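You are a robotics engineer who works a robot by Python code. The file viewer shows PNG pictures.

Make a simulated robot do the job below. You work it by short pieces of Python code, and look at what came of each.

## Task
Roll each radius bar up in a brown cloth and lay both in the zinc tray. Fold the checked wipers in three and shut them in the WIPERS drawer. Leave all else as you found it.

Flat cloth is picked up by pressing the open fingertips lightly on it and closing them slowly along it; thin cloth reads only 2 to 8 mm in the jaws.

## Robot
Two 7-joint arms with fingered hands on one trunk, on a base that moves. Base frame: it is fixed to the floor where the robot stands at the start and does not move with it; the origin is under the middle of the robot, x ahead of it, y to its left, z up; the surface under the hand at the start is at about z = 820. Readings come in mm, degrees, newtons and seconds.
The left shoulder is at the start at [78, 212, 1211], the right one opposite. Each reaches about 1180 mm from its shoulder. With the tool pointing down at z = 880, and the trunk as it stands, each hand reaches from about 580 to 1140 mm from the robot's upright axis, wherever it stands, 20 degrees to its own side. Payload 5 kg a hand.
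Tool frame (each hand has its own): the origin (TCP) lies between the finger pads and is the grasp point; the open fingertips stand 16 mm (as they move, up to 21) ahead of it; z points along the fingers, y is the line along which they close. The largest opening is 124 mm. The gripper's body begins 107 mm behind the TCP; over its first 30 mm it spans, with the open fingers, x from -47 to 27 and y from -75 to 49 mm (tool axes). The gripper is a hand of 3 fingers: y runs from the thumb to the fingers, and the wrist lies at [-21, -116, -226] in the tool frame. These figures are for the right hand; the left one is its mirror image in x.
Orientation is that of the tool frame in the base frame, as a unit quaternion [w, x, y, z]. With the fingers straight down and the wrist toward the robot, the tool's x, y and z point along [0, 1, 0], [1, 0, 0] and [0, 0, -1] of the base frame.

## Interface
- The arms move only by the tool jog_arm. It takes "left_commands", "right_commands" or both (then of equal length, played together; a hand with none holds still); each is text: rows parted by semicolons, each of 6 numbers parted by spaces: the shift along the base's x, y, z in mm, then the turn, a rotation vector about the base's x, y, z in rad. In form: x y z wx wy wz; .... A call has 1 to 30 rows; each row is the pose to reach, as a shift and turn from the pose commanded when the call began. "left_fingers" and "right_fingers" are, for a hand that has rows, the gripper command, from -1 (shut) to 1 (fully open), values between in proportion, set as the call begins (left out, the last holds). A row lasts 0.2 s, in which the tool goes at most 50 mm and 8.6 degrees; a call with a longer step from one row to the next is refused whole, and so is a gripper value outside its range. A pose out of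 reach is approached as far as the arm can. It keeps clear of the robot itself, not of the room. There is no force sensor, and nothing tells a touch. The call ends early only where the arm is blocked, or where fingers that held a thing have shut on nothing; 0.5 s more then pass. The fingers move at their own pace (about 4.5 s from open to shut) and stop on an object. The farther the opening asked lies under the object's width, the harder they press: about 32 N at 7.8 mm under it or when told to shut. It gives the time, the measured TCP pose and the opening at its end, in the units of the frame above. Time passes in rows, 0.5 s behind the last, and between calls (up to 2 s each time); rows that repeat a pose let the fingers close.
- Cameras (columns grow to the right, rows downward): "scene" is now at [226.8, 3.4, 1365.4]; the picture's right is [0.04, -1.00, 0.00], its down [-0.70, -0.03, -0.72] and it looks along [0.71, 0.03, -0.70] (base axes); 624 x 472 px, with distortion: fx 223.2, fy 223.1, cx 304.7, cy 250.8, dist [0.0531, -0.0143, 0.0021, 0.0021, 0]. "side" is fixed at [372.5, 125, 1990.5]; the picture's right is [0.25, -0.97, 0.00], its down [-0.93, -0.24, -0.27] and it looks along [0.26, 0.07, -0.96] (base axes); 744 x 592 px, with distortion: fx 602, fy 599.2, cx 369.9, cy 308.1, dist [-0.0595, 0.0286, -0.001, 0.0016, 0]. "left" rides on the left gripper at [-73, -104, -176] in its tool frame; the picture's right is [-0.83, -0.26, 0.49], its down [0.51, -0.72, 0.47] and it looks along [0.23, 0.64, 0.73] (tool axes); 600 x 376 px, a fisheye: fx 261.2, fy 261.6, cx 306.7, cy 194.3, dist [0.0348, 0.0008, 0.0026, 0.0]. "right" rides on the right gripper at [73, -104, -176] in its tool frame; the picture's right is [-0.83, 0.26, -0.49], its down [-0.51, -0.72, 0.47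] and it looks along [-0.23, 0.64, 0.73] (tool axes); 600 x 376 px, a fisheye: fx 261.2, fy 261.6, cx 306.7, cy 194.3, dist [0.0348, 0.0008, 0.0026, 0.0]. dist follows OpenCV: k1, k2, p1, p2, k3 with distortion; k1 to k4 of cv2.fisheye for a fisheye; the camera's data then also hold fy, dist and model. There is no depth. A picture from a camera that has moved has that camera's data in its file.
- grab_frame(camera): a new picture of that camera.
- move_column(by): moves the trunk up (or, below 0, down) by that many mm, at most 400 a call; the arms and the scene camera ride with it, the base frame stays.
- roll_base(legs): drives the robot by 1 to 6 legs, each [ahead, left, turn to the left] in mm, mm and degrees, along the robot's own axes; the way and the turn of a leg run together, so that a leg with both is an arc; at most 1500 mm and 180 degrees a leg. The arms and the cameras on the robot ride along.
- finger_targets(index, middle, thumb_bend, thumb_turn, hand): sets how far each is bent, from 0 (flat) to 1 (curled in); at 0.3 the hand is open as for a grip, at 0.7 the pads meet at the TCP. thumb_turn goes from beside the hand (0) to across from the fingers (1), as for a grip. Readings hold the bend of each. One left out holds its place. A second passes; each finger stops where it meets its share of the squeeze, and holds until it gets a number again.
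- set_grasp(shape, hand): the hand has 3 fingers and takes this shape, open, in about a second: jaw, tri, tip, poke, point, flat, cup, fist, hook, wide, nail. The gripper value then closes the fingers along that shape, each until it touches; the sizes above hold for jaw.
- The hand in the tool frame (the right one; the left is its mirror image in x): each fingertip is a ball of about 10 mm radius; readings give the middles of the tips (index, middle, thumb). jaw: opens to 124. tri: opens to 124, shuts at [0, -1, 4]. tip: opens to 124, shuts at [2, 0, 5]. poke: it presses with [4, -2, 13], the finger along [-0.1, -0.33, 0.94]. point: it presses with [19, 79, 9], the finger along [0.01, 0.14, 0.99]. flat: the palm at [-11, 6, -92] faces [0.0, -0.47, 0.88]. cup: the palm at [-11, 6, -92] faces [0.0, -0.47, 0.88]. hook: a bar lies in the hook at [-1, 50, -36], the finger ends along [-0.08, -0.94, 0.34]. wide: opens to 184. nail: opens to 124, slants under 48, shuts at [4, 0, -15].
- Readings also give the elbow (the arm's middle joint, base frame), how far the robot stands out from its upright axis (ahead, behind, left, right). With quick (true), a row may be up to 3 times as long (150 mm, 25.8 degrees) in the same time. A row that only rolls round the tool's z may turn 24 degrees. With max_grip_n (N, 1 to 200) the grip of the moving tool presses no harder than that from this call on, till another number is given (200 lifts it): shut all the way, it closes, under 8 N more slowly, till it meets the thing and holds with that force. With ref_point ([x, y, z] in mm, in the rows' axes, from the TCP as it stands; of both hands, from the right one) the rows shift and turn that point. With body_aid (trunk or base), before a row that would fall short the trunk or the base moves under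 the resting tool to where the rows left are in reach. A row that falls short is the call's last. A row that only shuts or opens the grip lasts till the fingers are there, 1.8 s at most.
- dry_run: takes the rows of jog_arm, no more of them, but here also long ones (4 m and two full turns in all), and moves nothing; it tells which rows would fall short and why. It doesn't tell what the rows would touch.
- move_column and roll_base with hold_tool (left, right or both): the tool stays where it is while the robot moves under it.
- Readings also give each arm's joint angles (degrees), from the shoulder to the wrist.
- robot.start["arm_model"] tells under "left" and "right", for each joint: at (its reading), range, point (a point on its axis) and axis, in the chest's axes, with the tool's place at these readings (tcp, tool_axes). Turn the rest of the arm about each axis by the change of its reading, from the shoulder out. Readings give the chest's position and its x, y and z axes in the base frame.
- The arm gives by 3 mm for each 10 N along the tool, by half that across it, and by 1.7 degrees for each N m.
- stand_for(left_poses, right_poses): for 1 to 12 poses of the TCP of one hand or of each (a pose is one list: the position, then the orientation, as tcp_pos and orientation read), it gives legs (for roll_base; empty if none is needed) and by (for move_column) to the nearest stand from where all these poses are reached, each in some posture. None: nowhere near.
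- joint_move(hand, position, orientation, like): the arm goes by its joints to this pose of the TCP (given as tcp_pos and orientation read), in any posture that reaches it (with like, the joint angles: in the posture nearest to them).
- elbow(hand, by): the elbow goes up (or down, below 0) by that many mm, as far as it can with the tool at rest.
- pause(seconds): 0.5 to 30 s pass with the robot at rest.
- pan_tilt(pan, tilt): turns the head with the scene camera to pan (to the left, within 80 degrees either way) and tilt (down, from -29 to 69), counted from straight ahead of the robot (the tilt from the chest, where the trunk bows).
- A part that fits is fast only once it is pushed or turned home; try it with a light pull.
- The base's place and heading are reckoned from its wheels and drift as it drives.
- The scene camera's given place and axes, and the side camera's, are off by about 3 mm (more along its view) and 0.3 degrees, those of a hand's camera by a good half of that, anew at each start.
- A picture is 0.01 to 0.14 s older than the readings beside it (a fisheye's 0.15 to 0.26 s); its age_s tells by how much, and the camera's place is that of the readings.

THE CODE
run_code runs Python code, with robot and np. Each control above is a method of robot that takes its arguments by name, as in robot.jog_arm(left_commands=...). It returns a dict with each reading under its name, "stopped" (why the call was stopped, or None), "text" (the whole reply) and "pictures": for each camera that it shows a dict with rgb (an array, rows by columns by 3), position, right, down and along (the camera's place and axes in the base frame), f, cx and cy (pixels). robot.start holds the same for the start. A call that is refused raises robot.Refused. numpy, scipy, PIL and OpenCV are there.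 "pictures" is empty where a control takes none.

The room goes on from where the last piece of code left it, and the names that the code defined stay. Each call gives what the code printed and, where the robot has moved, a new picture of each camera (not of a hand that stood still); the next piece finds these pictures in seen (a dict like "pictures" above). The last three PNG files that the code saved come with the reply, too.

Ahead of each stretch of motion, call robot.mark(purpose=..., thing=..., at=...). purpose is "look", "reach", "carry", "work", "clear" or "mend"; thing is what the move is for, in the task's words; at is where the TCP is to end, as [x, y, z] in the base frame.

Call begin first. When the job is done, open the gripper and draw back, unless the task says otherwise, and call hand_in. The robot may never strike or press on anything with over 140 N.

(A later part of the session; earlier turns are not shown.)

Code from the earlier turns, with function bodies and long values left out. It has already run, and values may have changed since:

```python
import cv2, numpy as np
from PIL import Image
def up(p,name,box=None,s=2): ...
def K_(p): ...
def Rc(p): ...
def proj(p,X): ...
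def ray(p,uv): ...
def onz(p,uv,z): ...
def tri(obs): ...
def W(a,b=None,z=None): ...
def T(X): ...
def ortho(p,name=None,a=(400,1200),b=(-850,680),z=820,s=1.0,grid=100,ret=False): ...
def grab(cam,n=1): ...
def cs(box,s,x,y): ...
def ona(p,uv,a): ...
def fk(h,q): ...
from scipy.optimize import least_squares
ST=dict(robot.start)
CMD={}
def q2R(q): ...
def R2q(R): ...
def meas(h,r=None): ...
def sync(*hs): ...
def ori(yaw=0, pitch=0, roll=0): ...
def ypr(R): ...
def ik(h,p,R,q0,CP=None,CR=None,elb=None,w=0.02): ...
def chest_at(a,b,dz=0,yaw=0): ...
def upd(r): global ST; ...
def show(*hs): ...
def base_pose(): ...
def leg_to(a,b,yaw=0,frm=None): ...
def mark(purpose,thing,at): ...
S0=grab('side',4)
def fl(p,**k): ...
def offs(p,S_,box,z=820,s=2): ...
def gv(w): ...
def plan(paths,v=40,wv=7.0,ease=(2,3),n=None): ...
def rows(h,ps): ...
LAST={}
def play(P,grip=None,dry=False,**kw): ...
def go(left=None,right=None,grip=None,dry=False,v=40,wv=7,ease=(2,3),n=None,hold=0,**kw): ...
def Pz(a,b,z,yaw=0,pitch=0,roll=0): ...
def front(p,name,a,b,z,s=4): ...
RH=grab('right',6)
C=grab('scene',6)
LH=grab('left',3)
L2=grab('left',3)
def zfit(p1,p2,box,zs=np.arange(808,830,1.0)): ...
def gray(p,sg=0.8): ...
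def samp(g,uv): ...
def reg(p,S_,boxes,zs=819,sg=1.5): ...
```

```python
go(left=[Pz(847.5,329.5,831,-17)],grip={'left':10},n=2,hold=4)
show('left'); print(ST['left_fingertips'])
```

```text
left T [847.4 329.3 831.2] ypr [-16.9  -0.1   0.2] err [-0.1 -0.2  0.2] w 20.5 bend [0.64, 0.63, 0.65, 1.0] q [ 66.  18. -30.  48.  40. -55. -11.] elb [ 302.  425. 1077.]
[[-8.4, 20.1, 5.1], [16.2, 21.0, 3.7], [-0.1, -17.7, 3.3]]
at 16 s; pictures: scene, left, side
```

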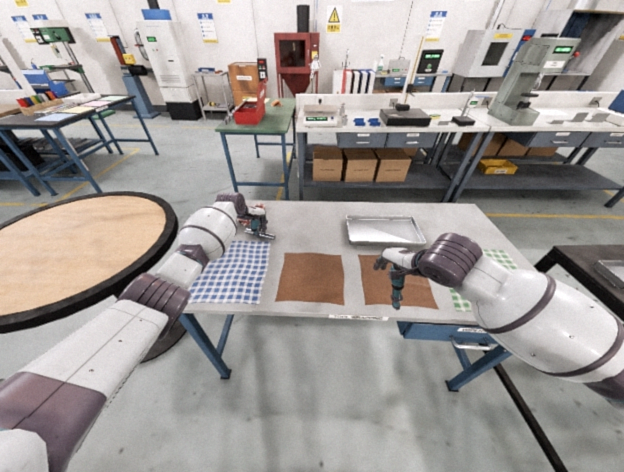

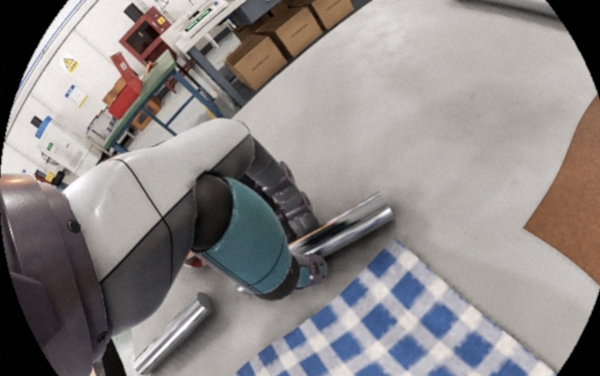

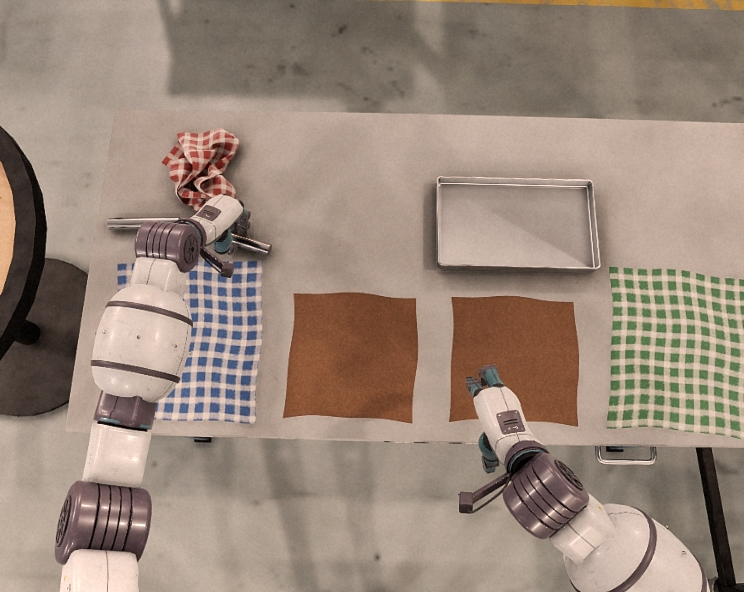

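```python
mark('carry','radius bar',W(592,80,833))
go(left=[Pz(838,322,880,-16),Pz(720,205,905,-8),Pz(597,84,868,0),Pz(592,80,838,0)],v=38,ease=(3,4))
show('left'); print(ST['left_fingertips'])
L3=grab('left',2)
ortho(L3,'b.png',a=(460,780),b=(-80,260),z=835,s=3,grid=20)
print(reg(L3,S0,[(480,560,-55,-20),(480,510,-55,100),(650,750,-55,-25),(725,755,-55,50)],sg=2))
```

```text
left T [591.9  80.  837.5] ypr [-0.2 -0.3 -0.1] err [-0.1  0.  -0.5] w 19.2 bend [0.64, 0.63, 0.65, 1.0] q [ 42.  15. -40. 100.   5. -83.  42.] elb [164. 390. 937.]
[[-7.7, 20.2, 3.6], [16.2, 21.0, 3.7], [-0.1, -17.7, 3.3]]
da -7.4 db 1.3 z 817.1 rot 0.60 rms 0.84
at 19 s; pictures: scene, left, side, b.png
```

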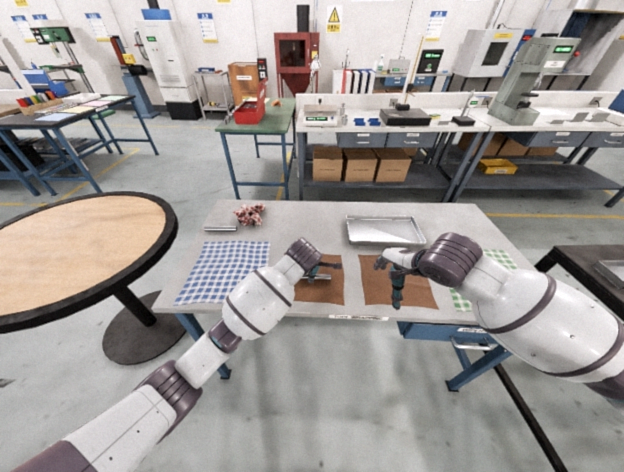

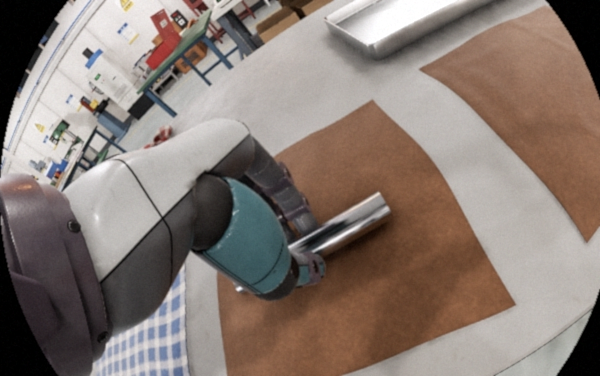

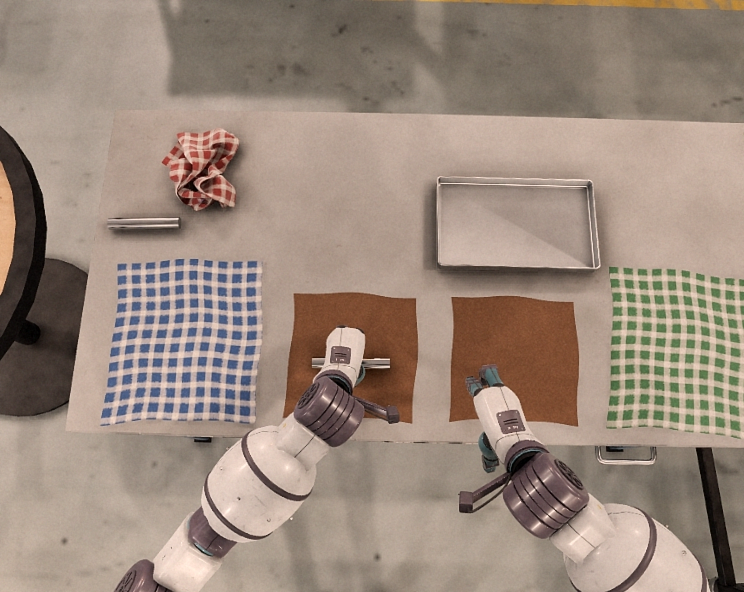

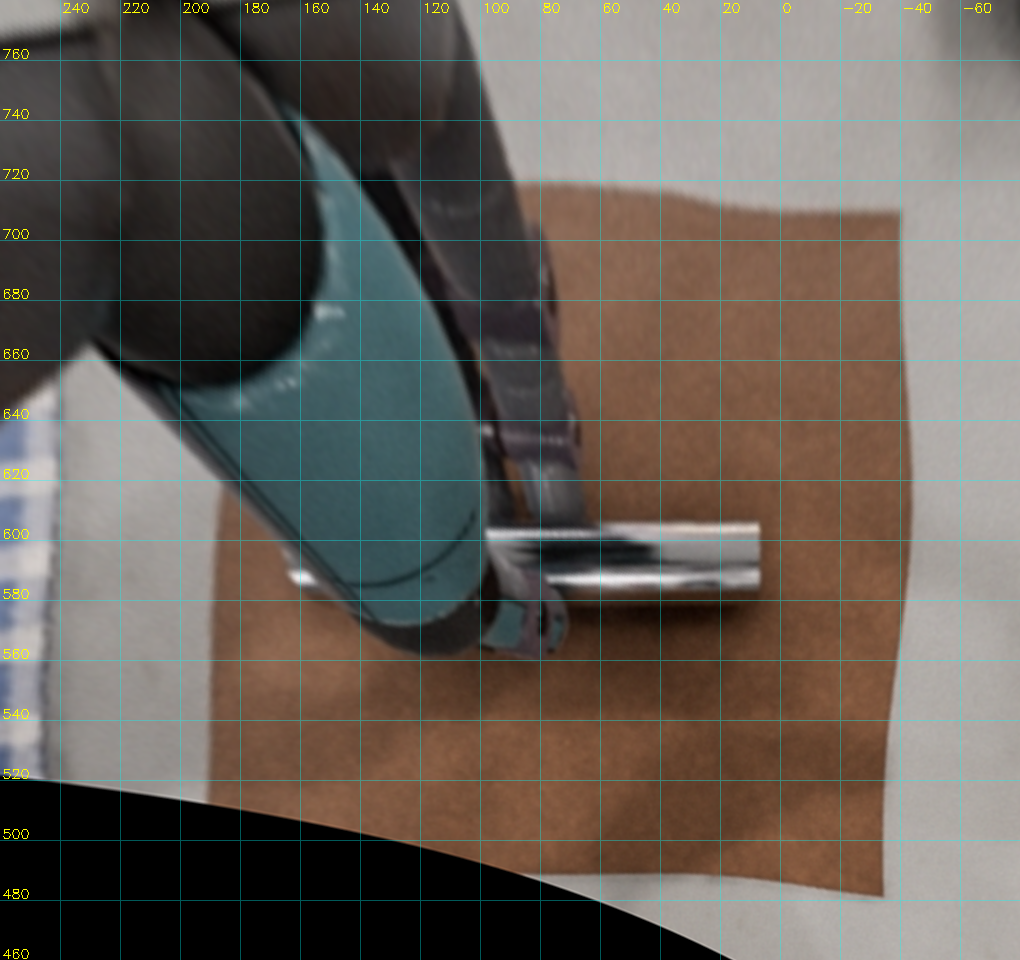

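```python
go(left=[Pz(591,80,832,0)],n=3)
show('left')
if T(meas('left')[0]-CMD['left'][0])[2]<0.3:
    go(left=[Pz(591,80,830.5,0)],n=1); show('left')
print(ST['left_fingertips'])
```

```text
left T [591.4  79.8 832.8] ypr [-0.2 -0.1 -0.1] err [ 0.4 -0.2  0.8] w 19.2 bend [0.64, 0.63, 0.65, 1.0] q [ 42.  15. -40. 100.   5. -83.  42.] elb [162. 389. 936.]
[[-7.7, 20.2, 3.6], [16.2, 21.0, 3.7], [-0.1, -17.7, 3.3]]
at 20 s; pictures: scene, left, side
```

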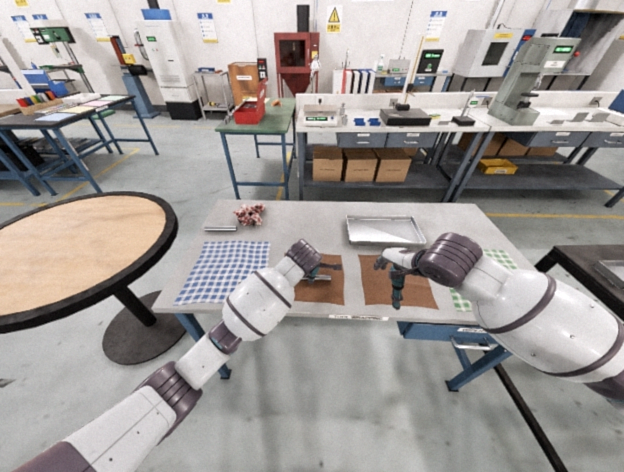

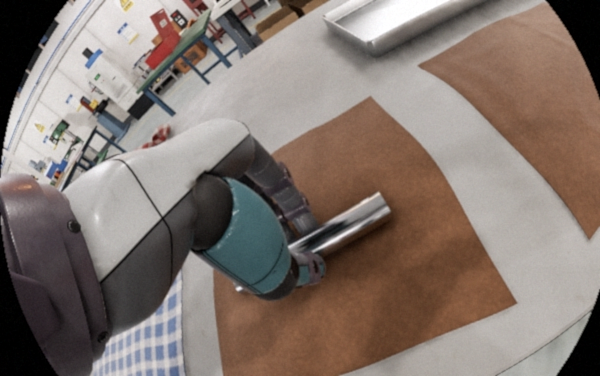

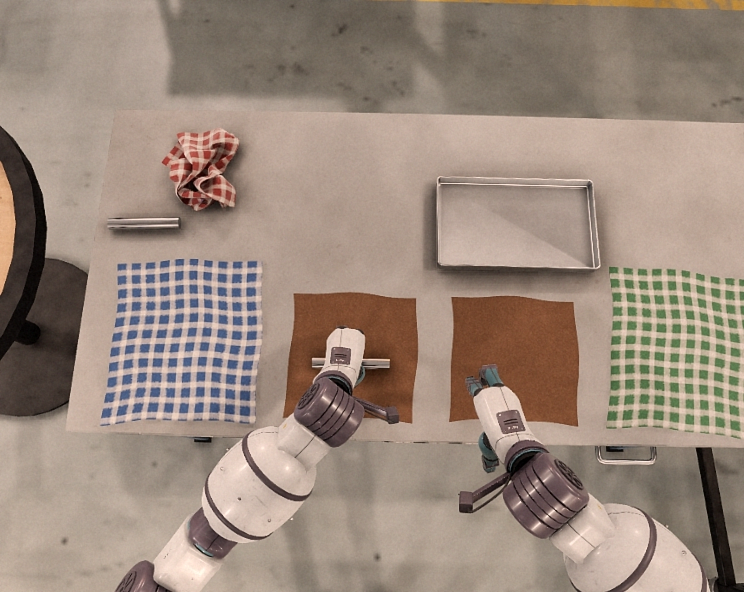

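```python
mark('clear','radius bar',W(588,84,870))
go(left=[Pz(591,80,833,0)],grip={'left':35},n=3)
mark('reach','brown cloth',W(518,178,832))
Lp=[Pz(590,82,868,0),Pz(545,160,880,-4),Pz(518,178,850,-6)]
Rp=[Pz(490,-125,945,8),Pz(512,-45,895,7),Pz(520,-14,850,6)]
r=go(left=Lp,right=Rp,dry=True)
if 'every row' in r['text']:
    go(left=Lp,right=Rp,grip={'left':35,'right':35},v=22,hold=2)
show(); print(ST['left_fingertips'],ST['right_fingertips'])
```

```text
DRY 8 every row is in reach
left fingertips at the last pose, as now bent (base frame): [[492.0, 285.0, 845.0], [489.0, 308.0, 845.0], [438.0, 287.0, 847.0]]
right fingertips at the last pose, as now bent (base frame): [[574.0, 135.0, 845.0], [583.0, 111.0, 844.0], [441.0, 80.0, 848.0]]
left T [518.3 178.4 850. ] ypr [-5.9 -0.  -0.2] err [0.3 0.4 0. ] w 34.9 bend [0.59, 0.59, 0.59, 1.0] q [ 34.  28. -35. 115.  14. -82.  37.] elb [ 93. 497. 942.]
right T [519.3 -14.3 849.7] ypr [ 6.1 -0.4 -0.3] err [-0.7 -0.3 -0.3] w 34.6 bend [0.59, 0.59, 0.59, 1.0] q [ 43.  35. -47. 115.  18. -80.  47.] elb [ 135. -385.  991.]
[[-8.4, 26.1, 4.9], [15.2, 26.6, 5.5], [0.3, -27.5, 2.9]] [[7.8, 27.6, 5.0], [-14.9, 26.7, 4.9], [0.3, -27.7, 4.1]]
at 25 s; pictures: scene, right, left, side
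```

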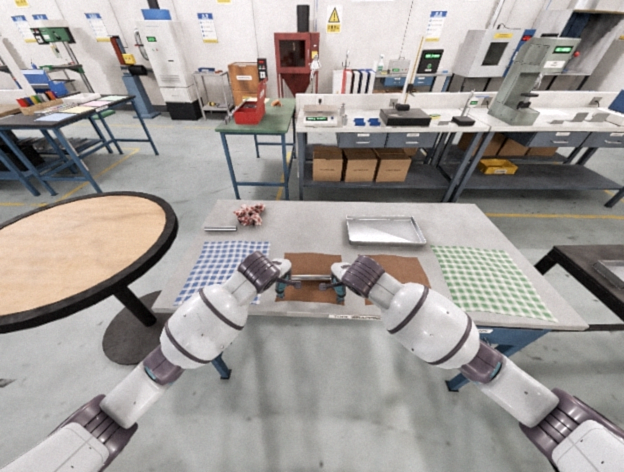

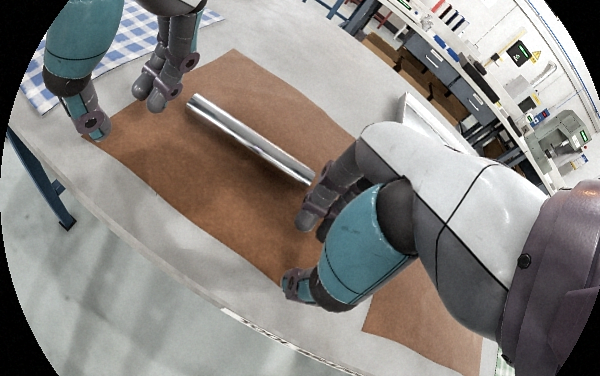

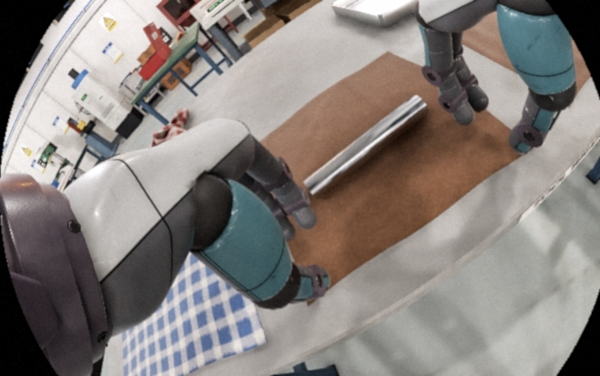

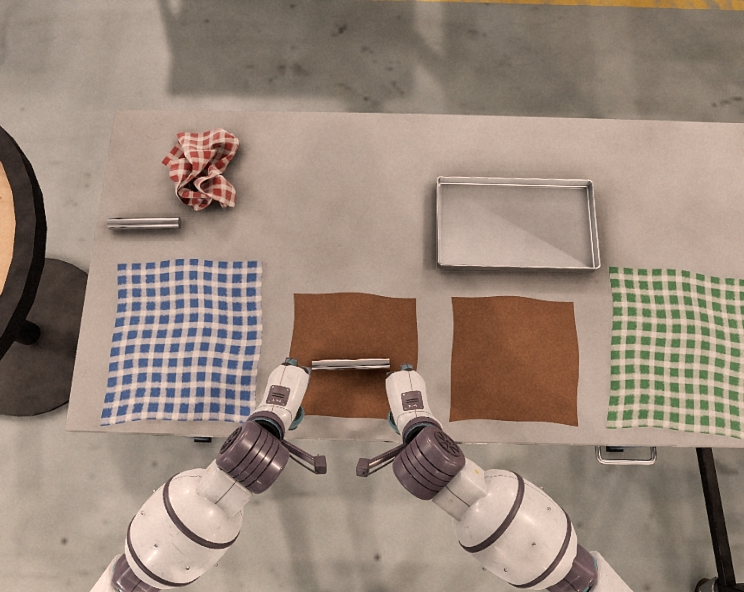

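```python
def tips(h):
    p,R=meas(h); return np.array(ST[h+'_fingertips'])@R.T+p
def view(cams,name,a,b,z=817,s=3,grid=20,marks=None,stack=0,n=2):
    ims=[]
    for c in cams:
        p=grab(c,n) if isinstance(c,str) else c
        im,_=ortho(p,a=a,b=b,z=z,s=s,grid=grid,ret=True)
        for h,col in(('left',(255,0,0)),('right',(0,255,0))):
            for t in T(tips(h)): cv2.circle(im,(int((b[1]-t[1])*s),int((a[1]-t[0])*s)),int(10*s),col,1)
        for m in (marks or []): cv2.drawMarker(im,(int((b[1]-m[1])*s),int((a[1]-m[0])*s)),(255,0,255),0,12,1)
        ims.append(im)
    Image.fromarray(np.concatenate(ims,stack)).save(name)
view(['left','right'],'a.png',(440,630),(-140,280))
```

```text
at 25 s; pictures: a.png
```

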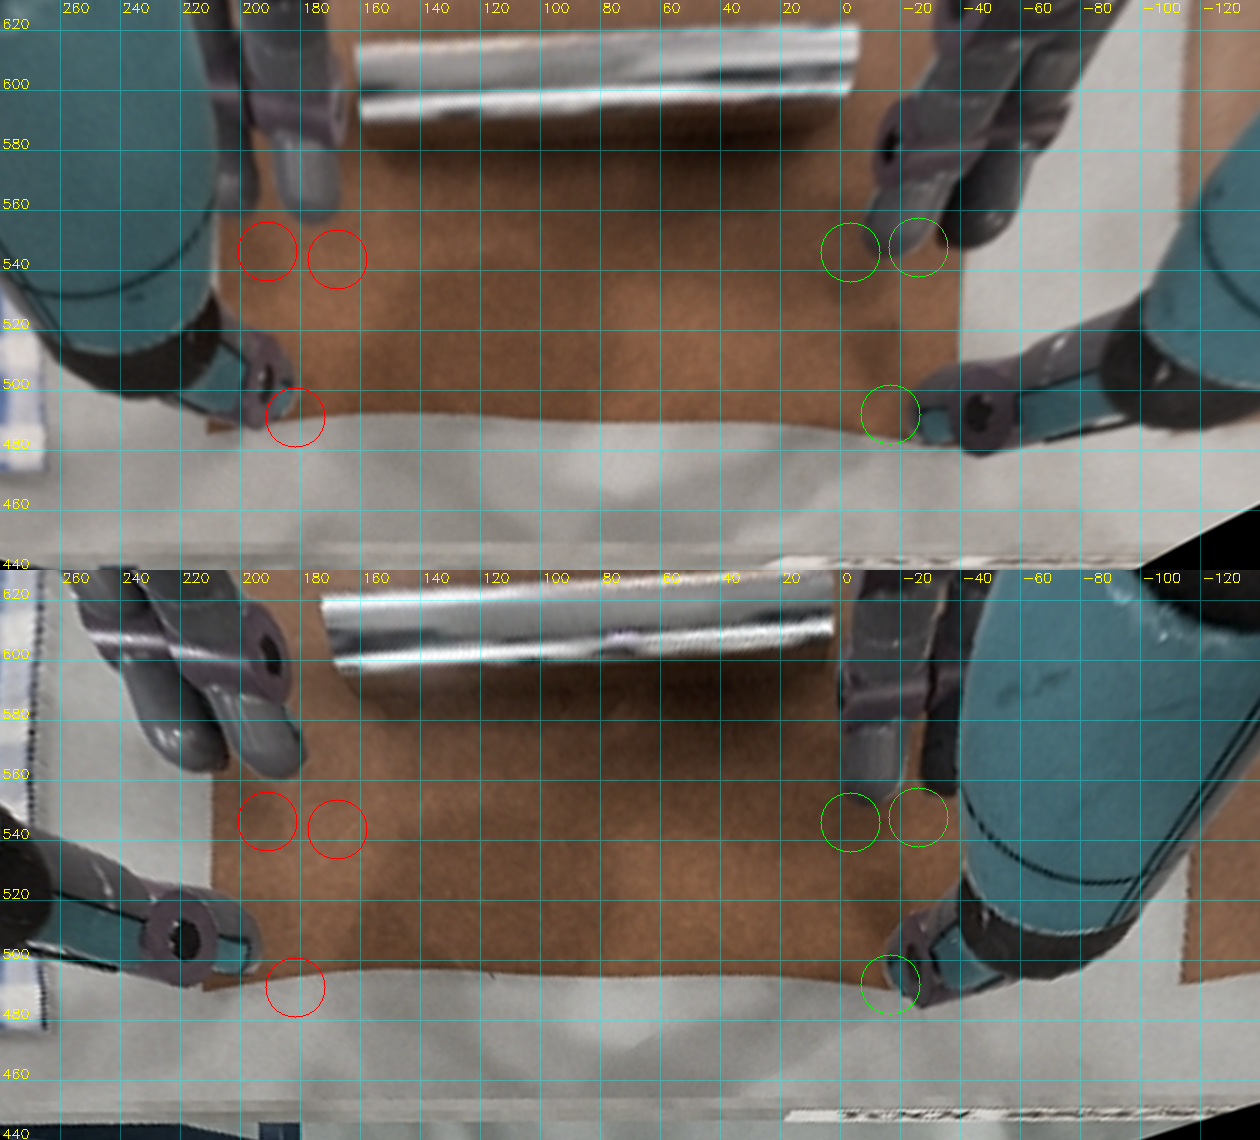

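```python
go(left=[Pz(522,178,829.5,-6,0.5)],right=[Pz(523,-14,829.5,6,0.5)],v=10,ease=(1,2))
show(); print(ST['left_fingertips'],ST['right_fingertips'])
```

```text
left T [520.6 178.1 832. ] ypr [-5.9  0.2 -0. ] err [-1.4  0.1  2.5] w 34.9 bend [0.59, 0.59, 0.59, 1.0] q [ 33.  28. -36. 113.  12. -79.  37.] elb [ 88. 494. 939.]
right T [522.1 -13.6 836.1] ypr [ 6.   0.1 -0.1] err [-0.9  0.4  6.6] w 35.5 bend [0.59, 0.59, 0.59, 1.0] q [ 42.  35. -48. 113.  17. -77.  47.] elb [ 130. -382.  987.]
[[-8.4, 26.1, 4.9], [15.2, 26.6, 5.5], [1.2, -27.9, 2.2]] [[8.7, 26.0, 4.6], [-14.9, 26.7, 4.9], [-0.1, -28.9, 3.5]]
at 26 s; pictures: scene, right, left, side
```

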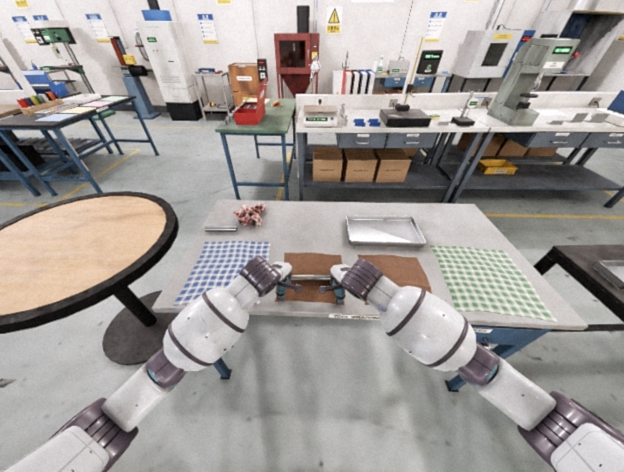

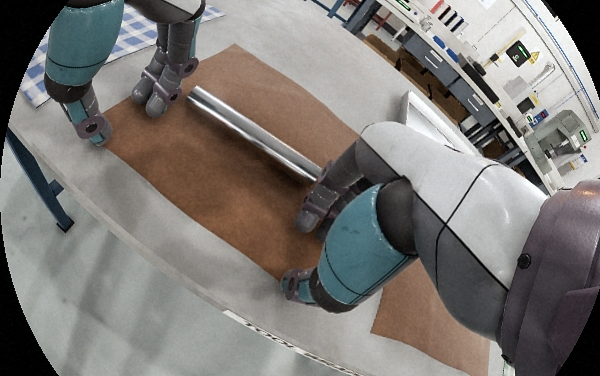

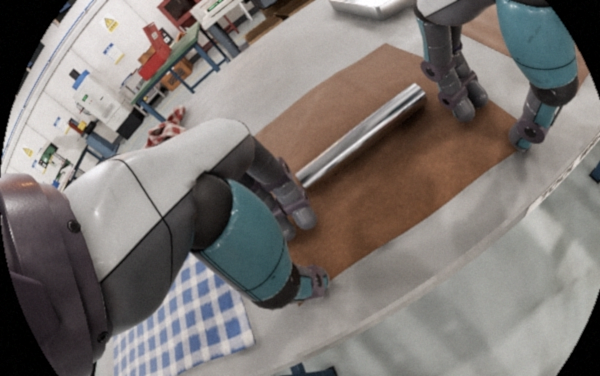

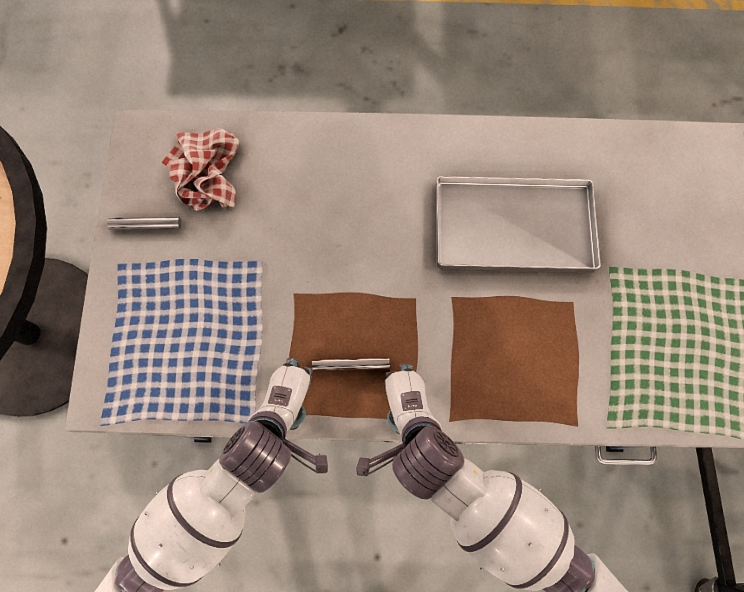

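```python
mark('work','brown cloth',W(538,176,832))
go(left=[Pz(538,176.5,829.5,-6,0.5)],right=[Pz(539,-12.5,833.5,6,0.5)],grip={'left':0,'right':0},n=6,ease=(0,0),hold=3)
show(); print(ST['left_fingertips'],ST['right_fingertips'])
RH=grab('right',2);LH=grab('left',2)
up(RH,'a.png',(60,40,380,330),4);up(LH,'b.png',(250,40,570,330),4)
```

```text
left T [536.9 176.2 832.2] ypr [-5.9  0.5 -0. ] err [-1.1 -0.3  2.7] w 0.0 bend [0.69, 0.72, 0.7, 1.0] q [ 35.  27. -36. 111.  13. -79.  36.] elb [ 99. 487. 940.]
right T [537.5 -11.9 837.4] ypr [ 6.1 -0.1 -0.1] err [-1.5  0.6  3.9] w 0.0 bend [0.69, 0.71, 0.7, 1.0] q [ 43.  34. -47. 111.  17. -77.  46.] elb [ 140. -375.  988.]
[[-10.6, 5.0, 6.5], [15.9, 1.2, 3.0], [0.3, -10.0, 4.0]] [[9.5, 5.4, 5.8], [-15.8, 1.9, 6.7], [-0.6, -12.6, 4.0]]
at 29 s; pictures: scene, right, left, side, a.png, b.png
```

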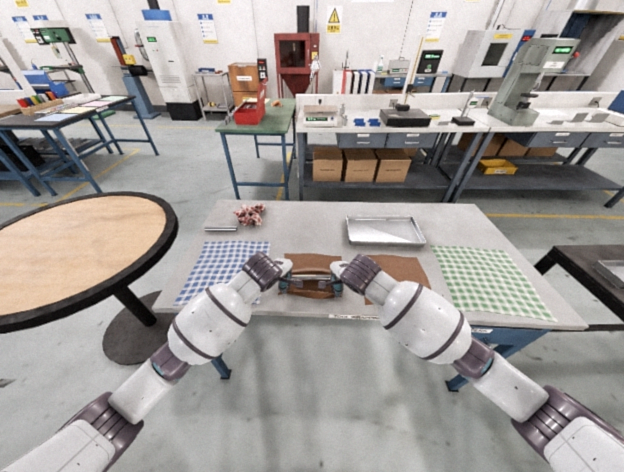

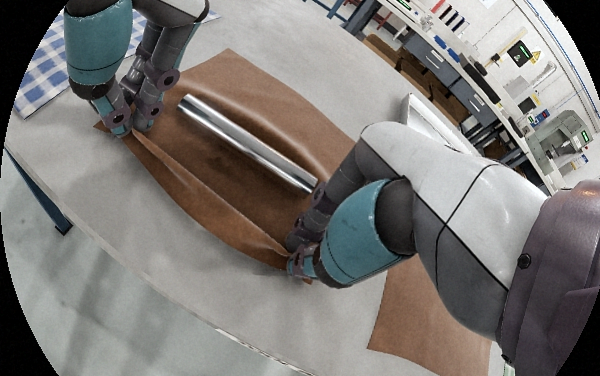

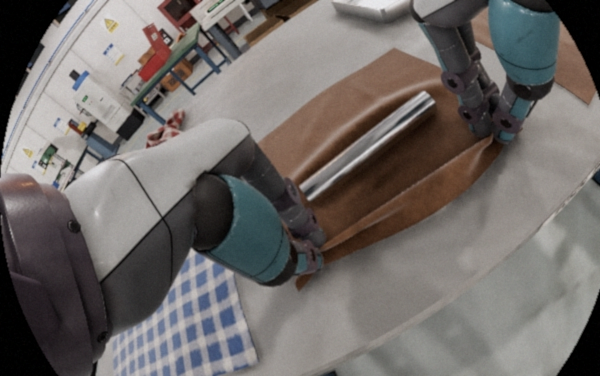

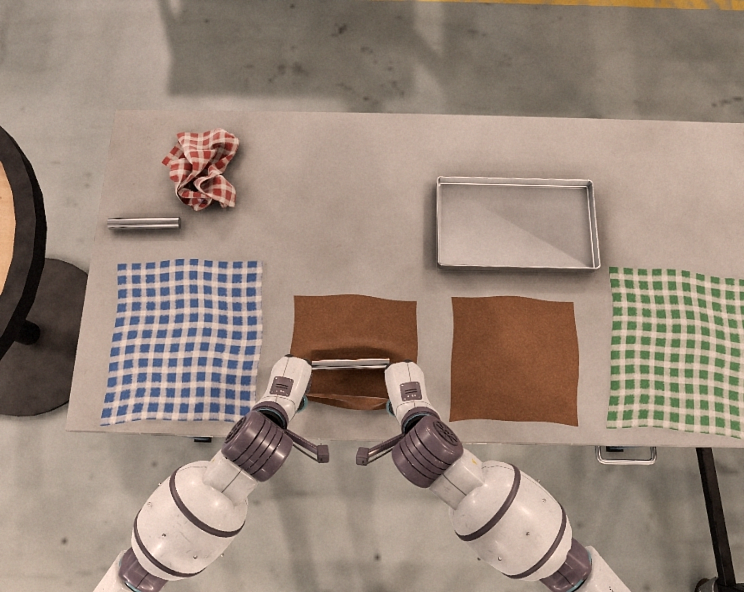

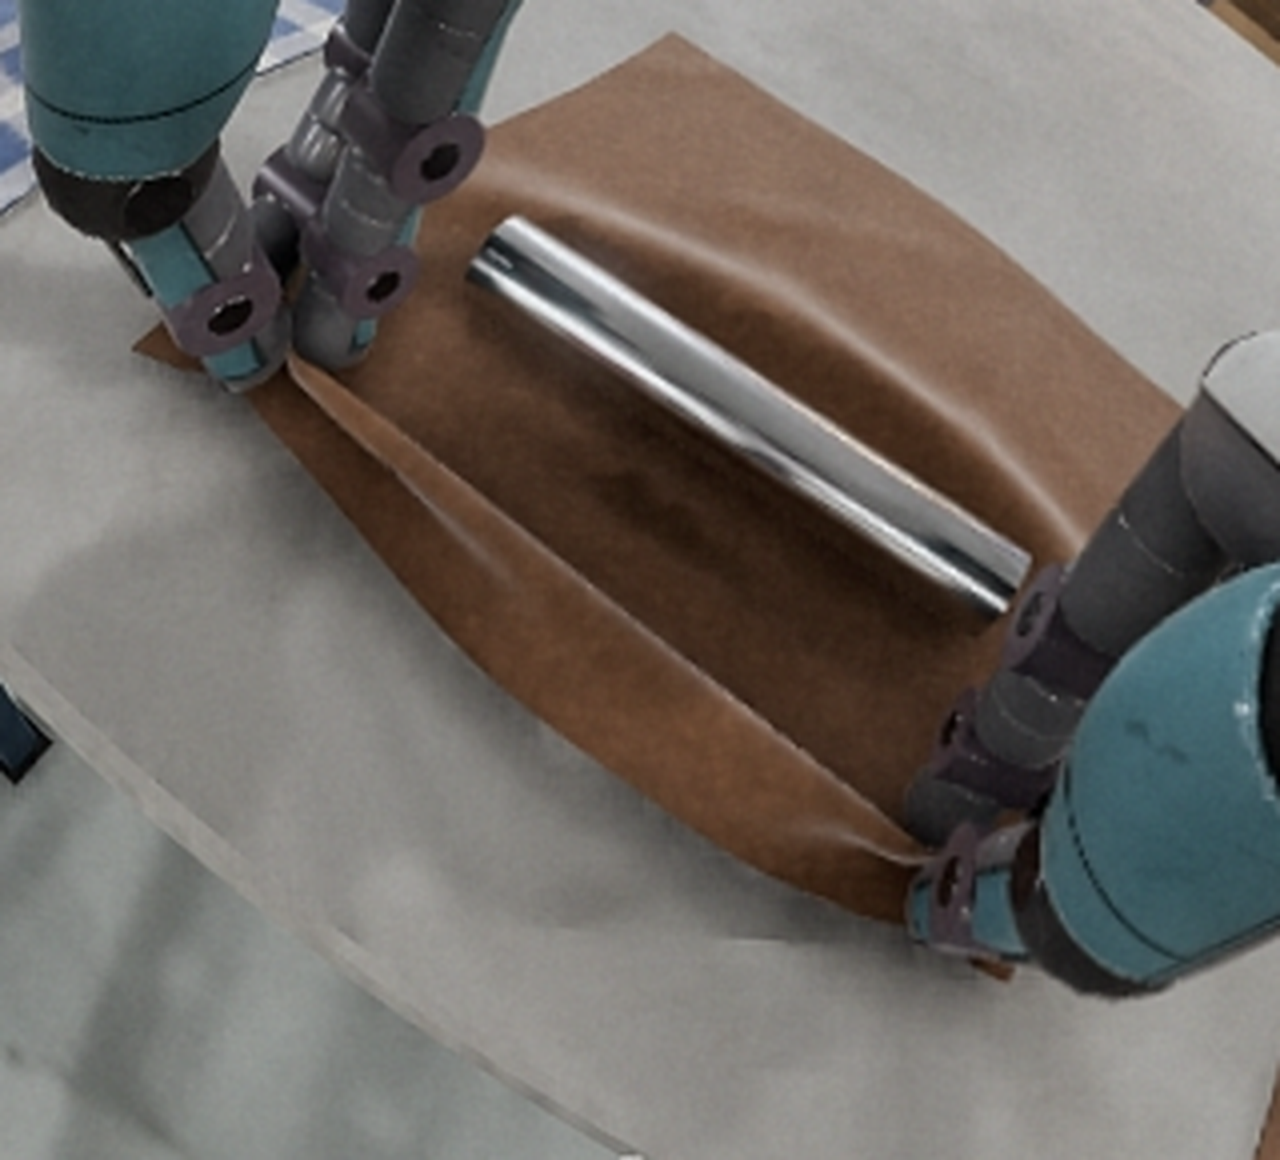

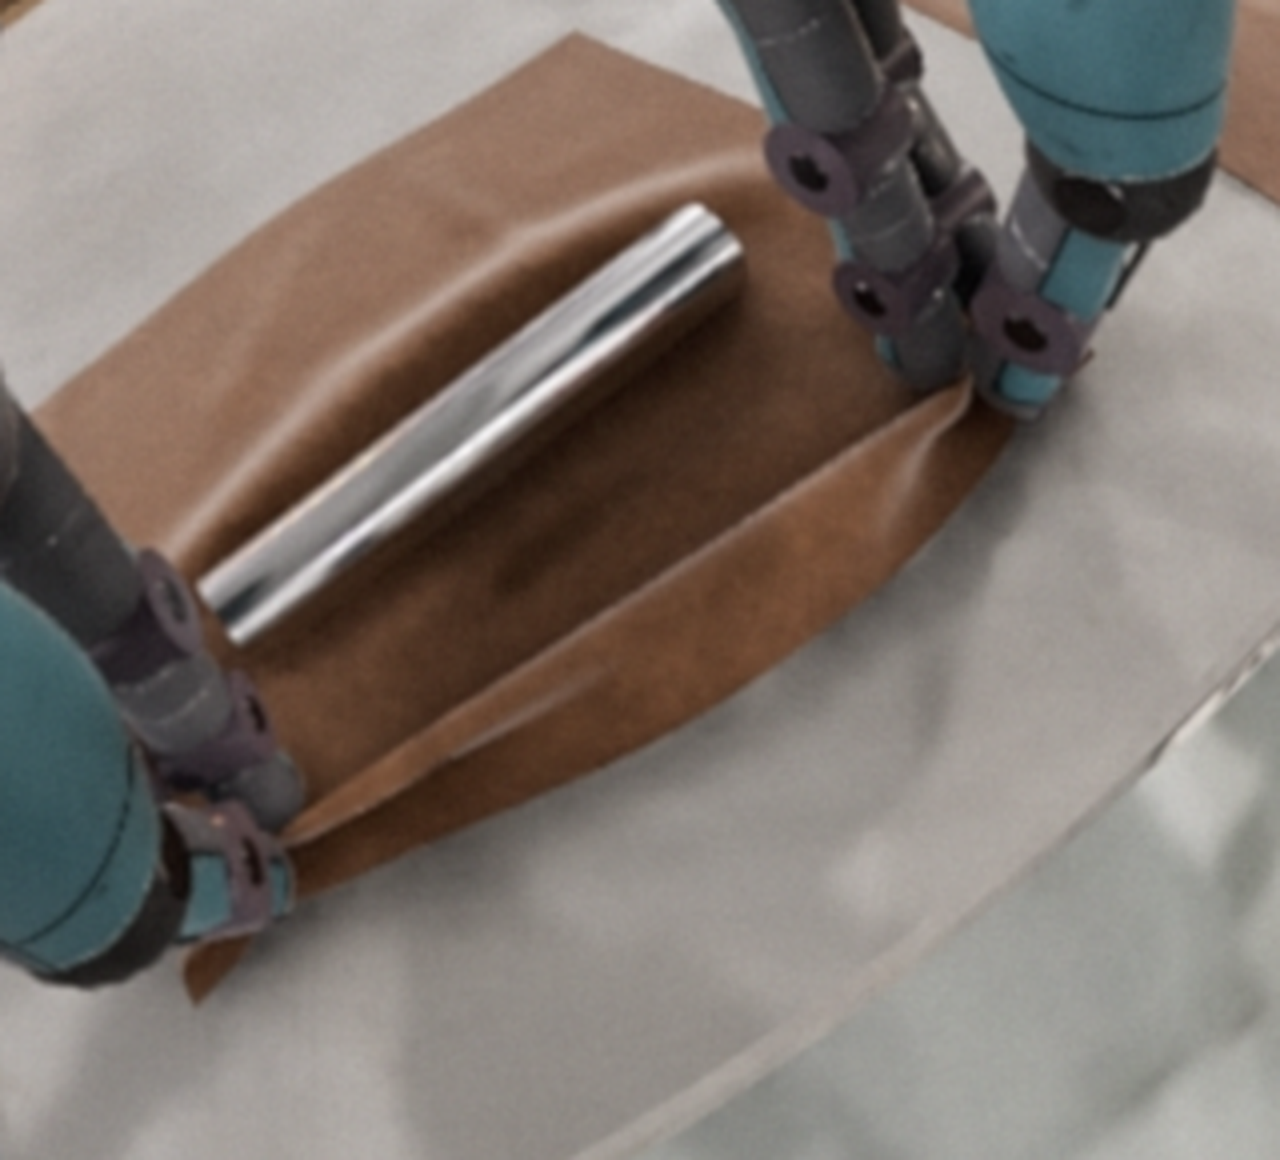

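```python
mark('work','brown cloth',W(632,177,846))
arc=[(546,858,0),(570,878,-6),(598,881,-15),(620,868,-25),(632,846,-30)]
Lp=[Pz(a,177,z,-6,pt) for a,z,pt in arc]; Rp=[Pz(a+2,-13,z+4,6,pt) for a,z,pt in arc]
r=go(left=Lp,right=Rp,dry=True,v=14,wv=5)
if 'every row' in r['text']: go(left=Lp,right=Rp,v=14,wv=5)
show()
RH=grab('right',2);LH=grab('left',2)
up(RH,'a.png',(60,40,380,330),4);up(LH,'b.png',(250,40,570,330),4)
```

```text
DRY 13 every row is in reach
left fingertips at the last pose, as now bent (base frame): [[578.0, 306.0, 838.0], [571.0, 331.0, 844.0], [565.0, 313.0, 848.0]]
right fingertips at the last pose, as now bent (base frame): [[617.0, 138.0, 843.0], [624.0, 114.0, 845.0], [609.0, 126.0, 851.0]]
left T [632.2 176.3 846. ] ypr [ -5.9 -29.9  -0.1] err [ 0.2 -0.7  0. ] w 0.0 bend [0.67, 0.72, 0.7, 1.0] q [ 57.  15. -35.  77.  31. -98.  23.] elb [ 260.  396. 1014.]
right T [633.8 -12.8 849.2] ypr [  6.2 -30.3  -0.2] err [-0.2  0.2 -0.8] w 0.0 bend [0.69, 0.73, 0.7, 1.0] q [ 63.  20. -47.  76.  41. -94.  30.] elb [ 280. -271. 1050.]
at 32 s; pictures: scene, right, left, side, a.png, b.png
```

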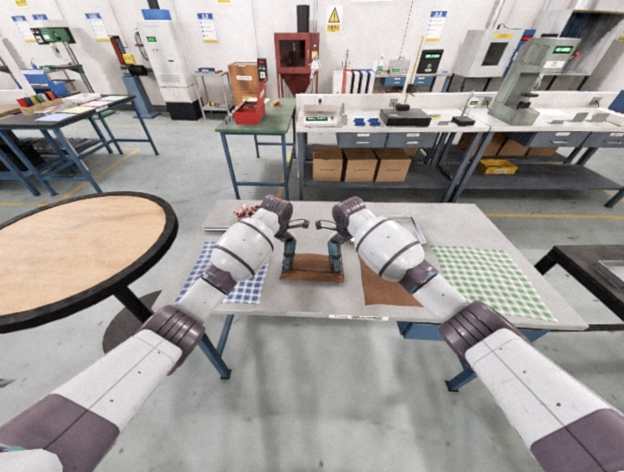

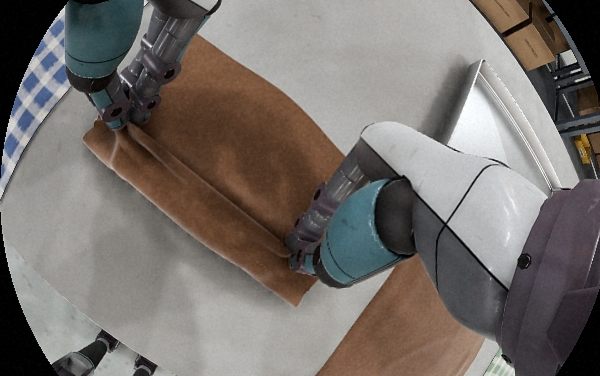

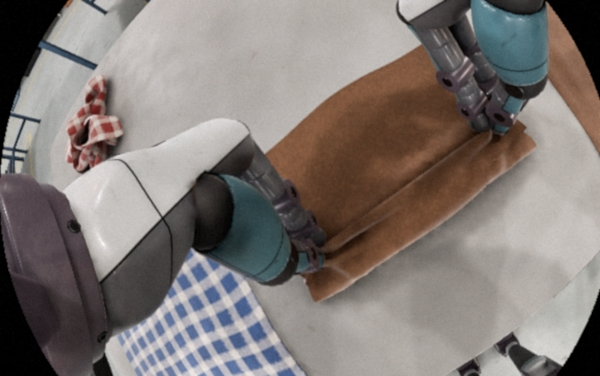

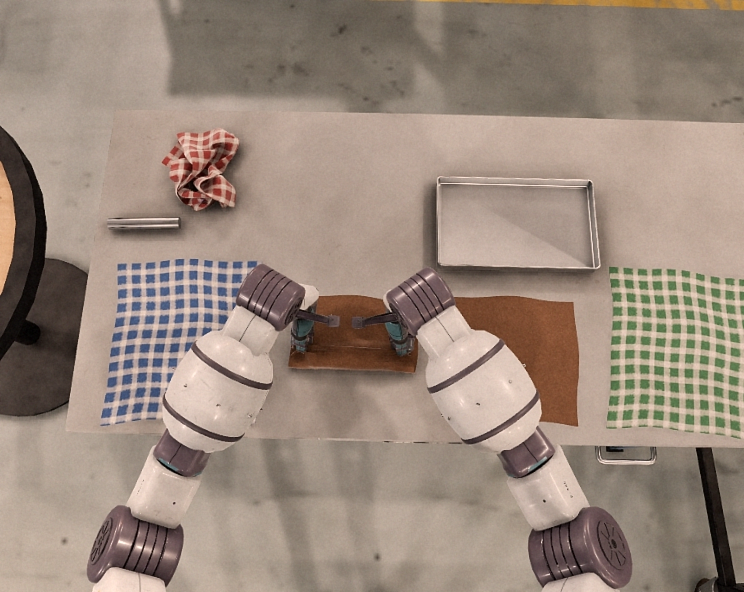

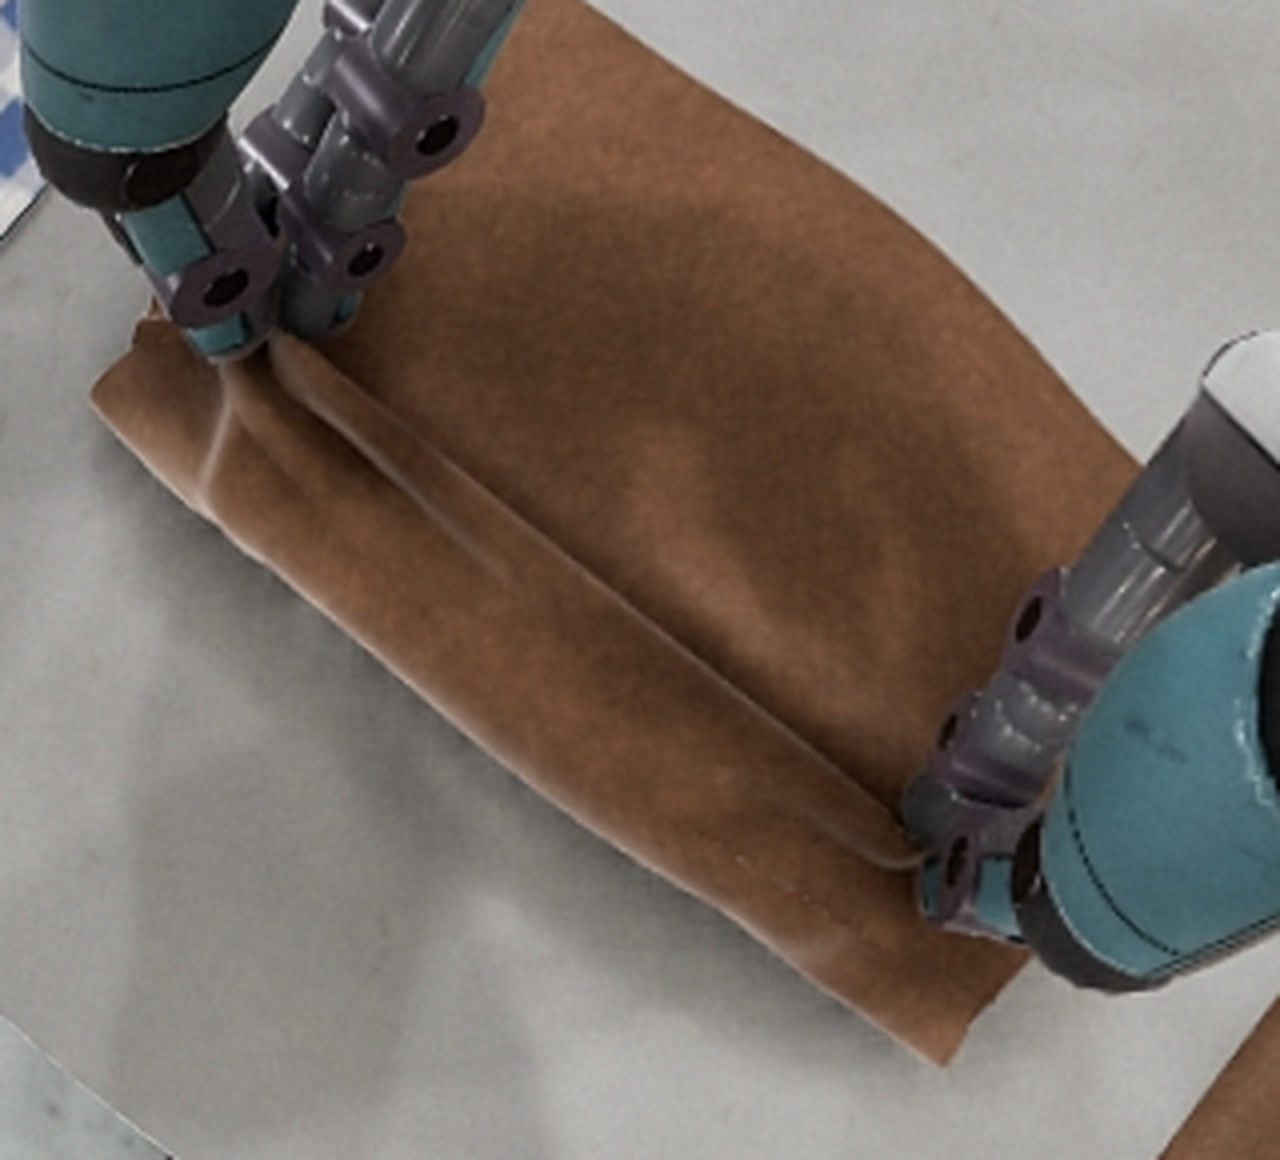

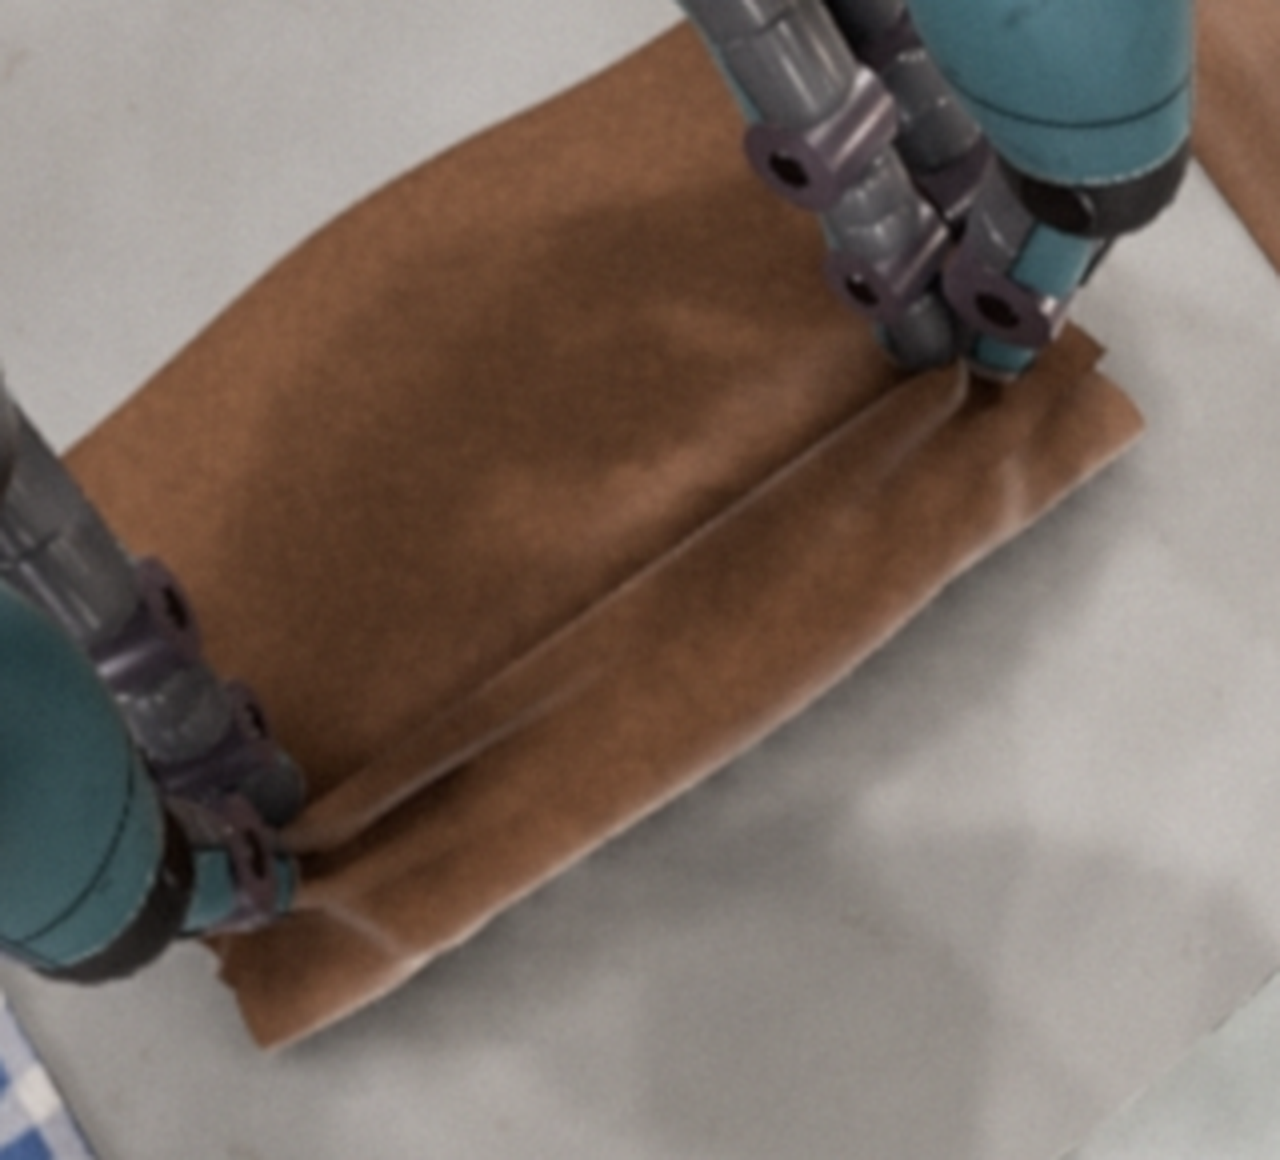

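```python
mark('clear','brown cloth',W(655,185,890))
go(left=[Pz(636,177,847,-6,-28)],right=[Pz(638,-13,851,6,-28)],grip={'left':30,'right':30},n=3,ease=(1,0))
go(left=[Pz(650,180,858,-6,-22),Pz(655,190,895,-6,-12)],right=[Pz(652,-16,862,6,-22),Pz(657,-26,899,6,-12)],v=16,ease=(0,2))
show()
RH=grab('right',2);LH=grab('left',2);S=grab('side',3)
up(RH,'a.png',(60,60,380,350),4);up(LH,'b.png',(250,60,570,350),4)
view([S],'c.png',(540,780),(-80,240),z=830,s=4)
```

```text
left T [654.6 190.1 894.6] ypr [ -6.  -12.2  -0.1] err [-0.4  0.1 -0.4] w 31.0 bend [0.6, 0.6, 0.6, 1.0] q [ 54.  20. -34.  90.  26. -90.  26.] elb [ 232.  438. 1003.]
right T [657.1 -25.7 897.9] ypr [  6.2 -12.3  -0.1] err [ 0.1  0.3 -1.1] w 31.7 bend [0.61, 0.61, 0.6, 1.0] q [ 60.  26. -45.  90.  34. -86.  34.] elb [ 255. -320. 1045.]
at 35 s; pictures: scene, right, left, side, a.png, b.png, c.png
```

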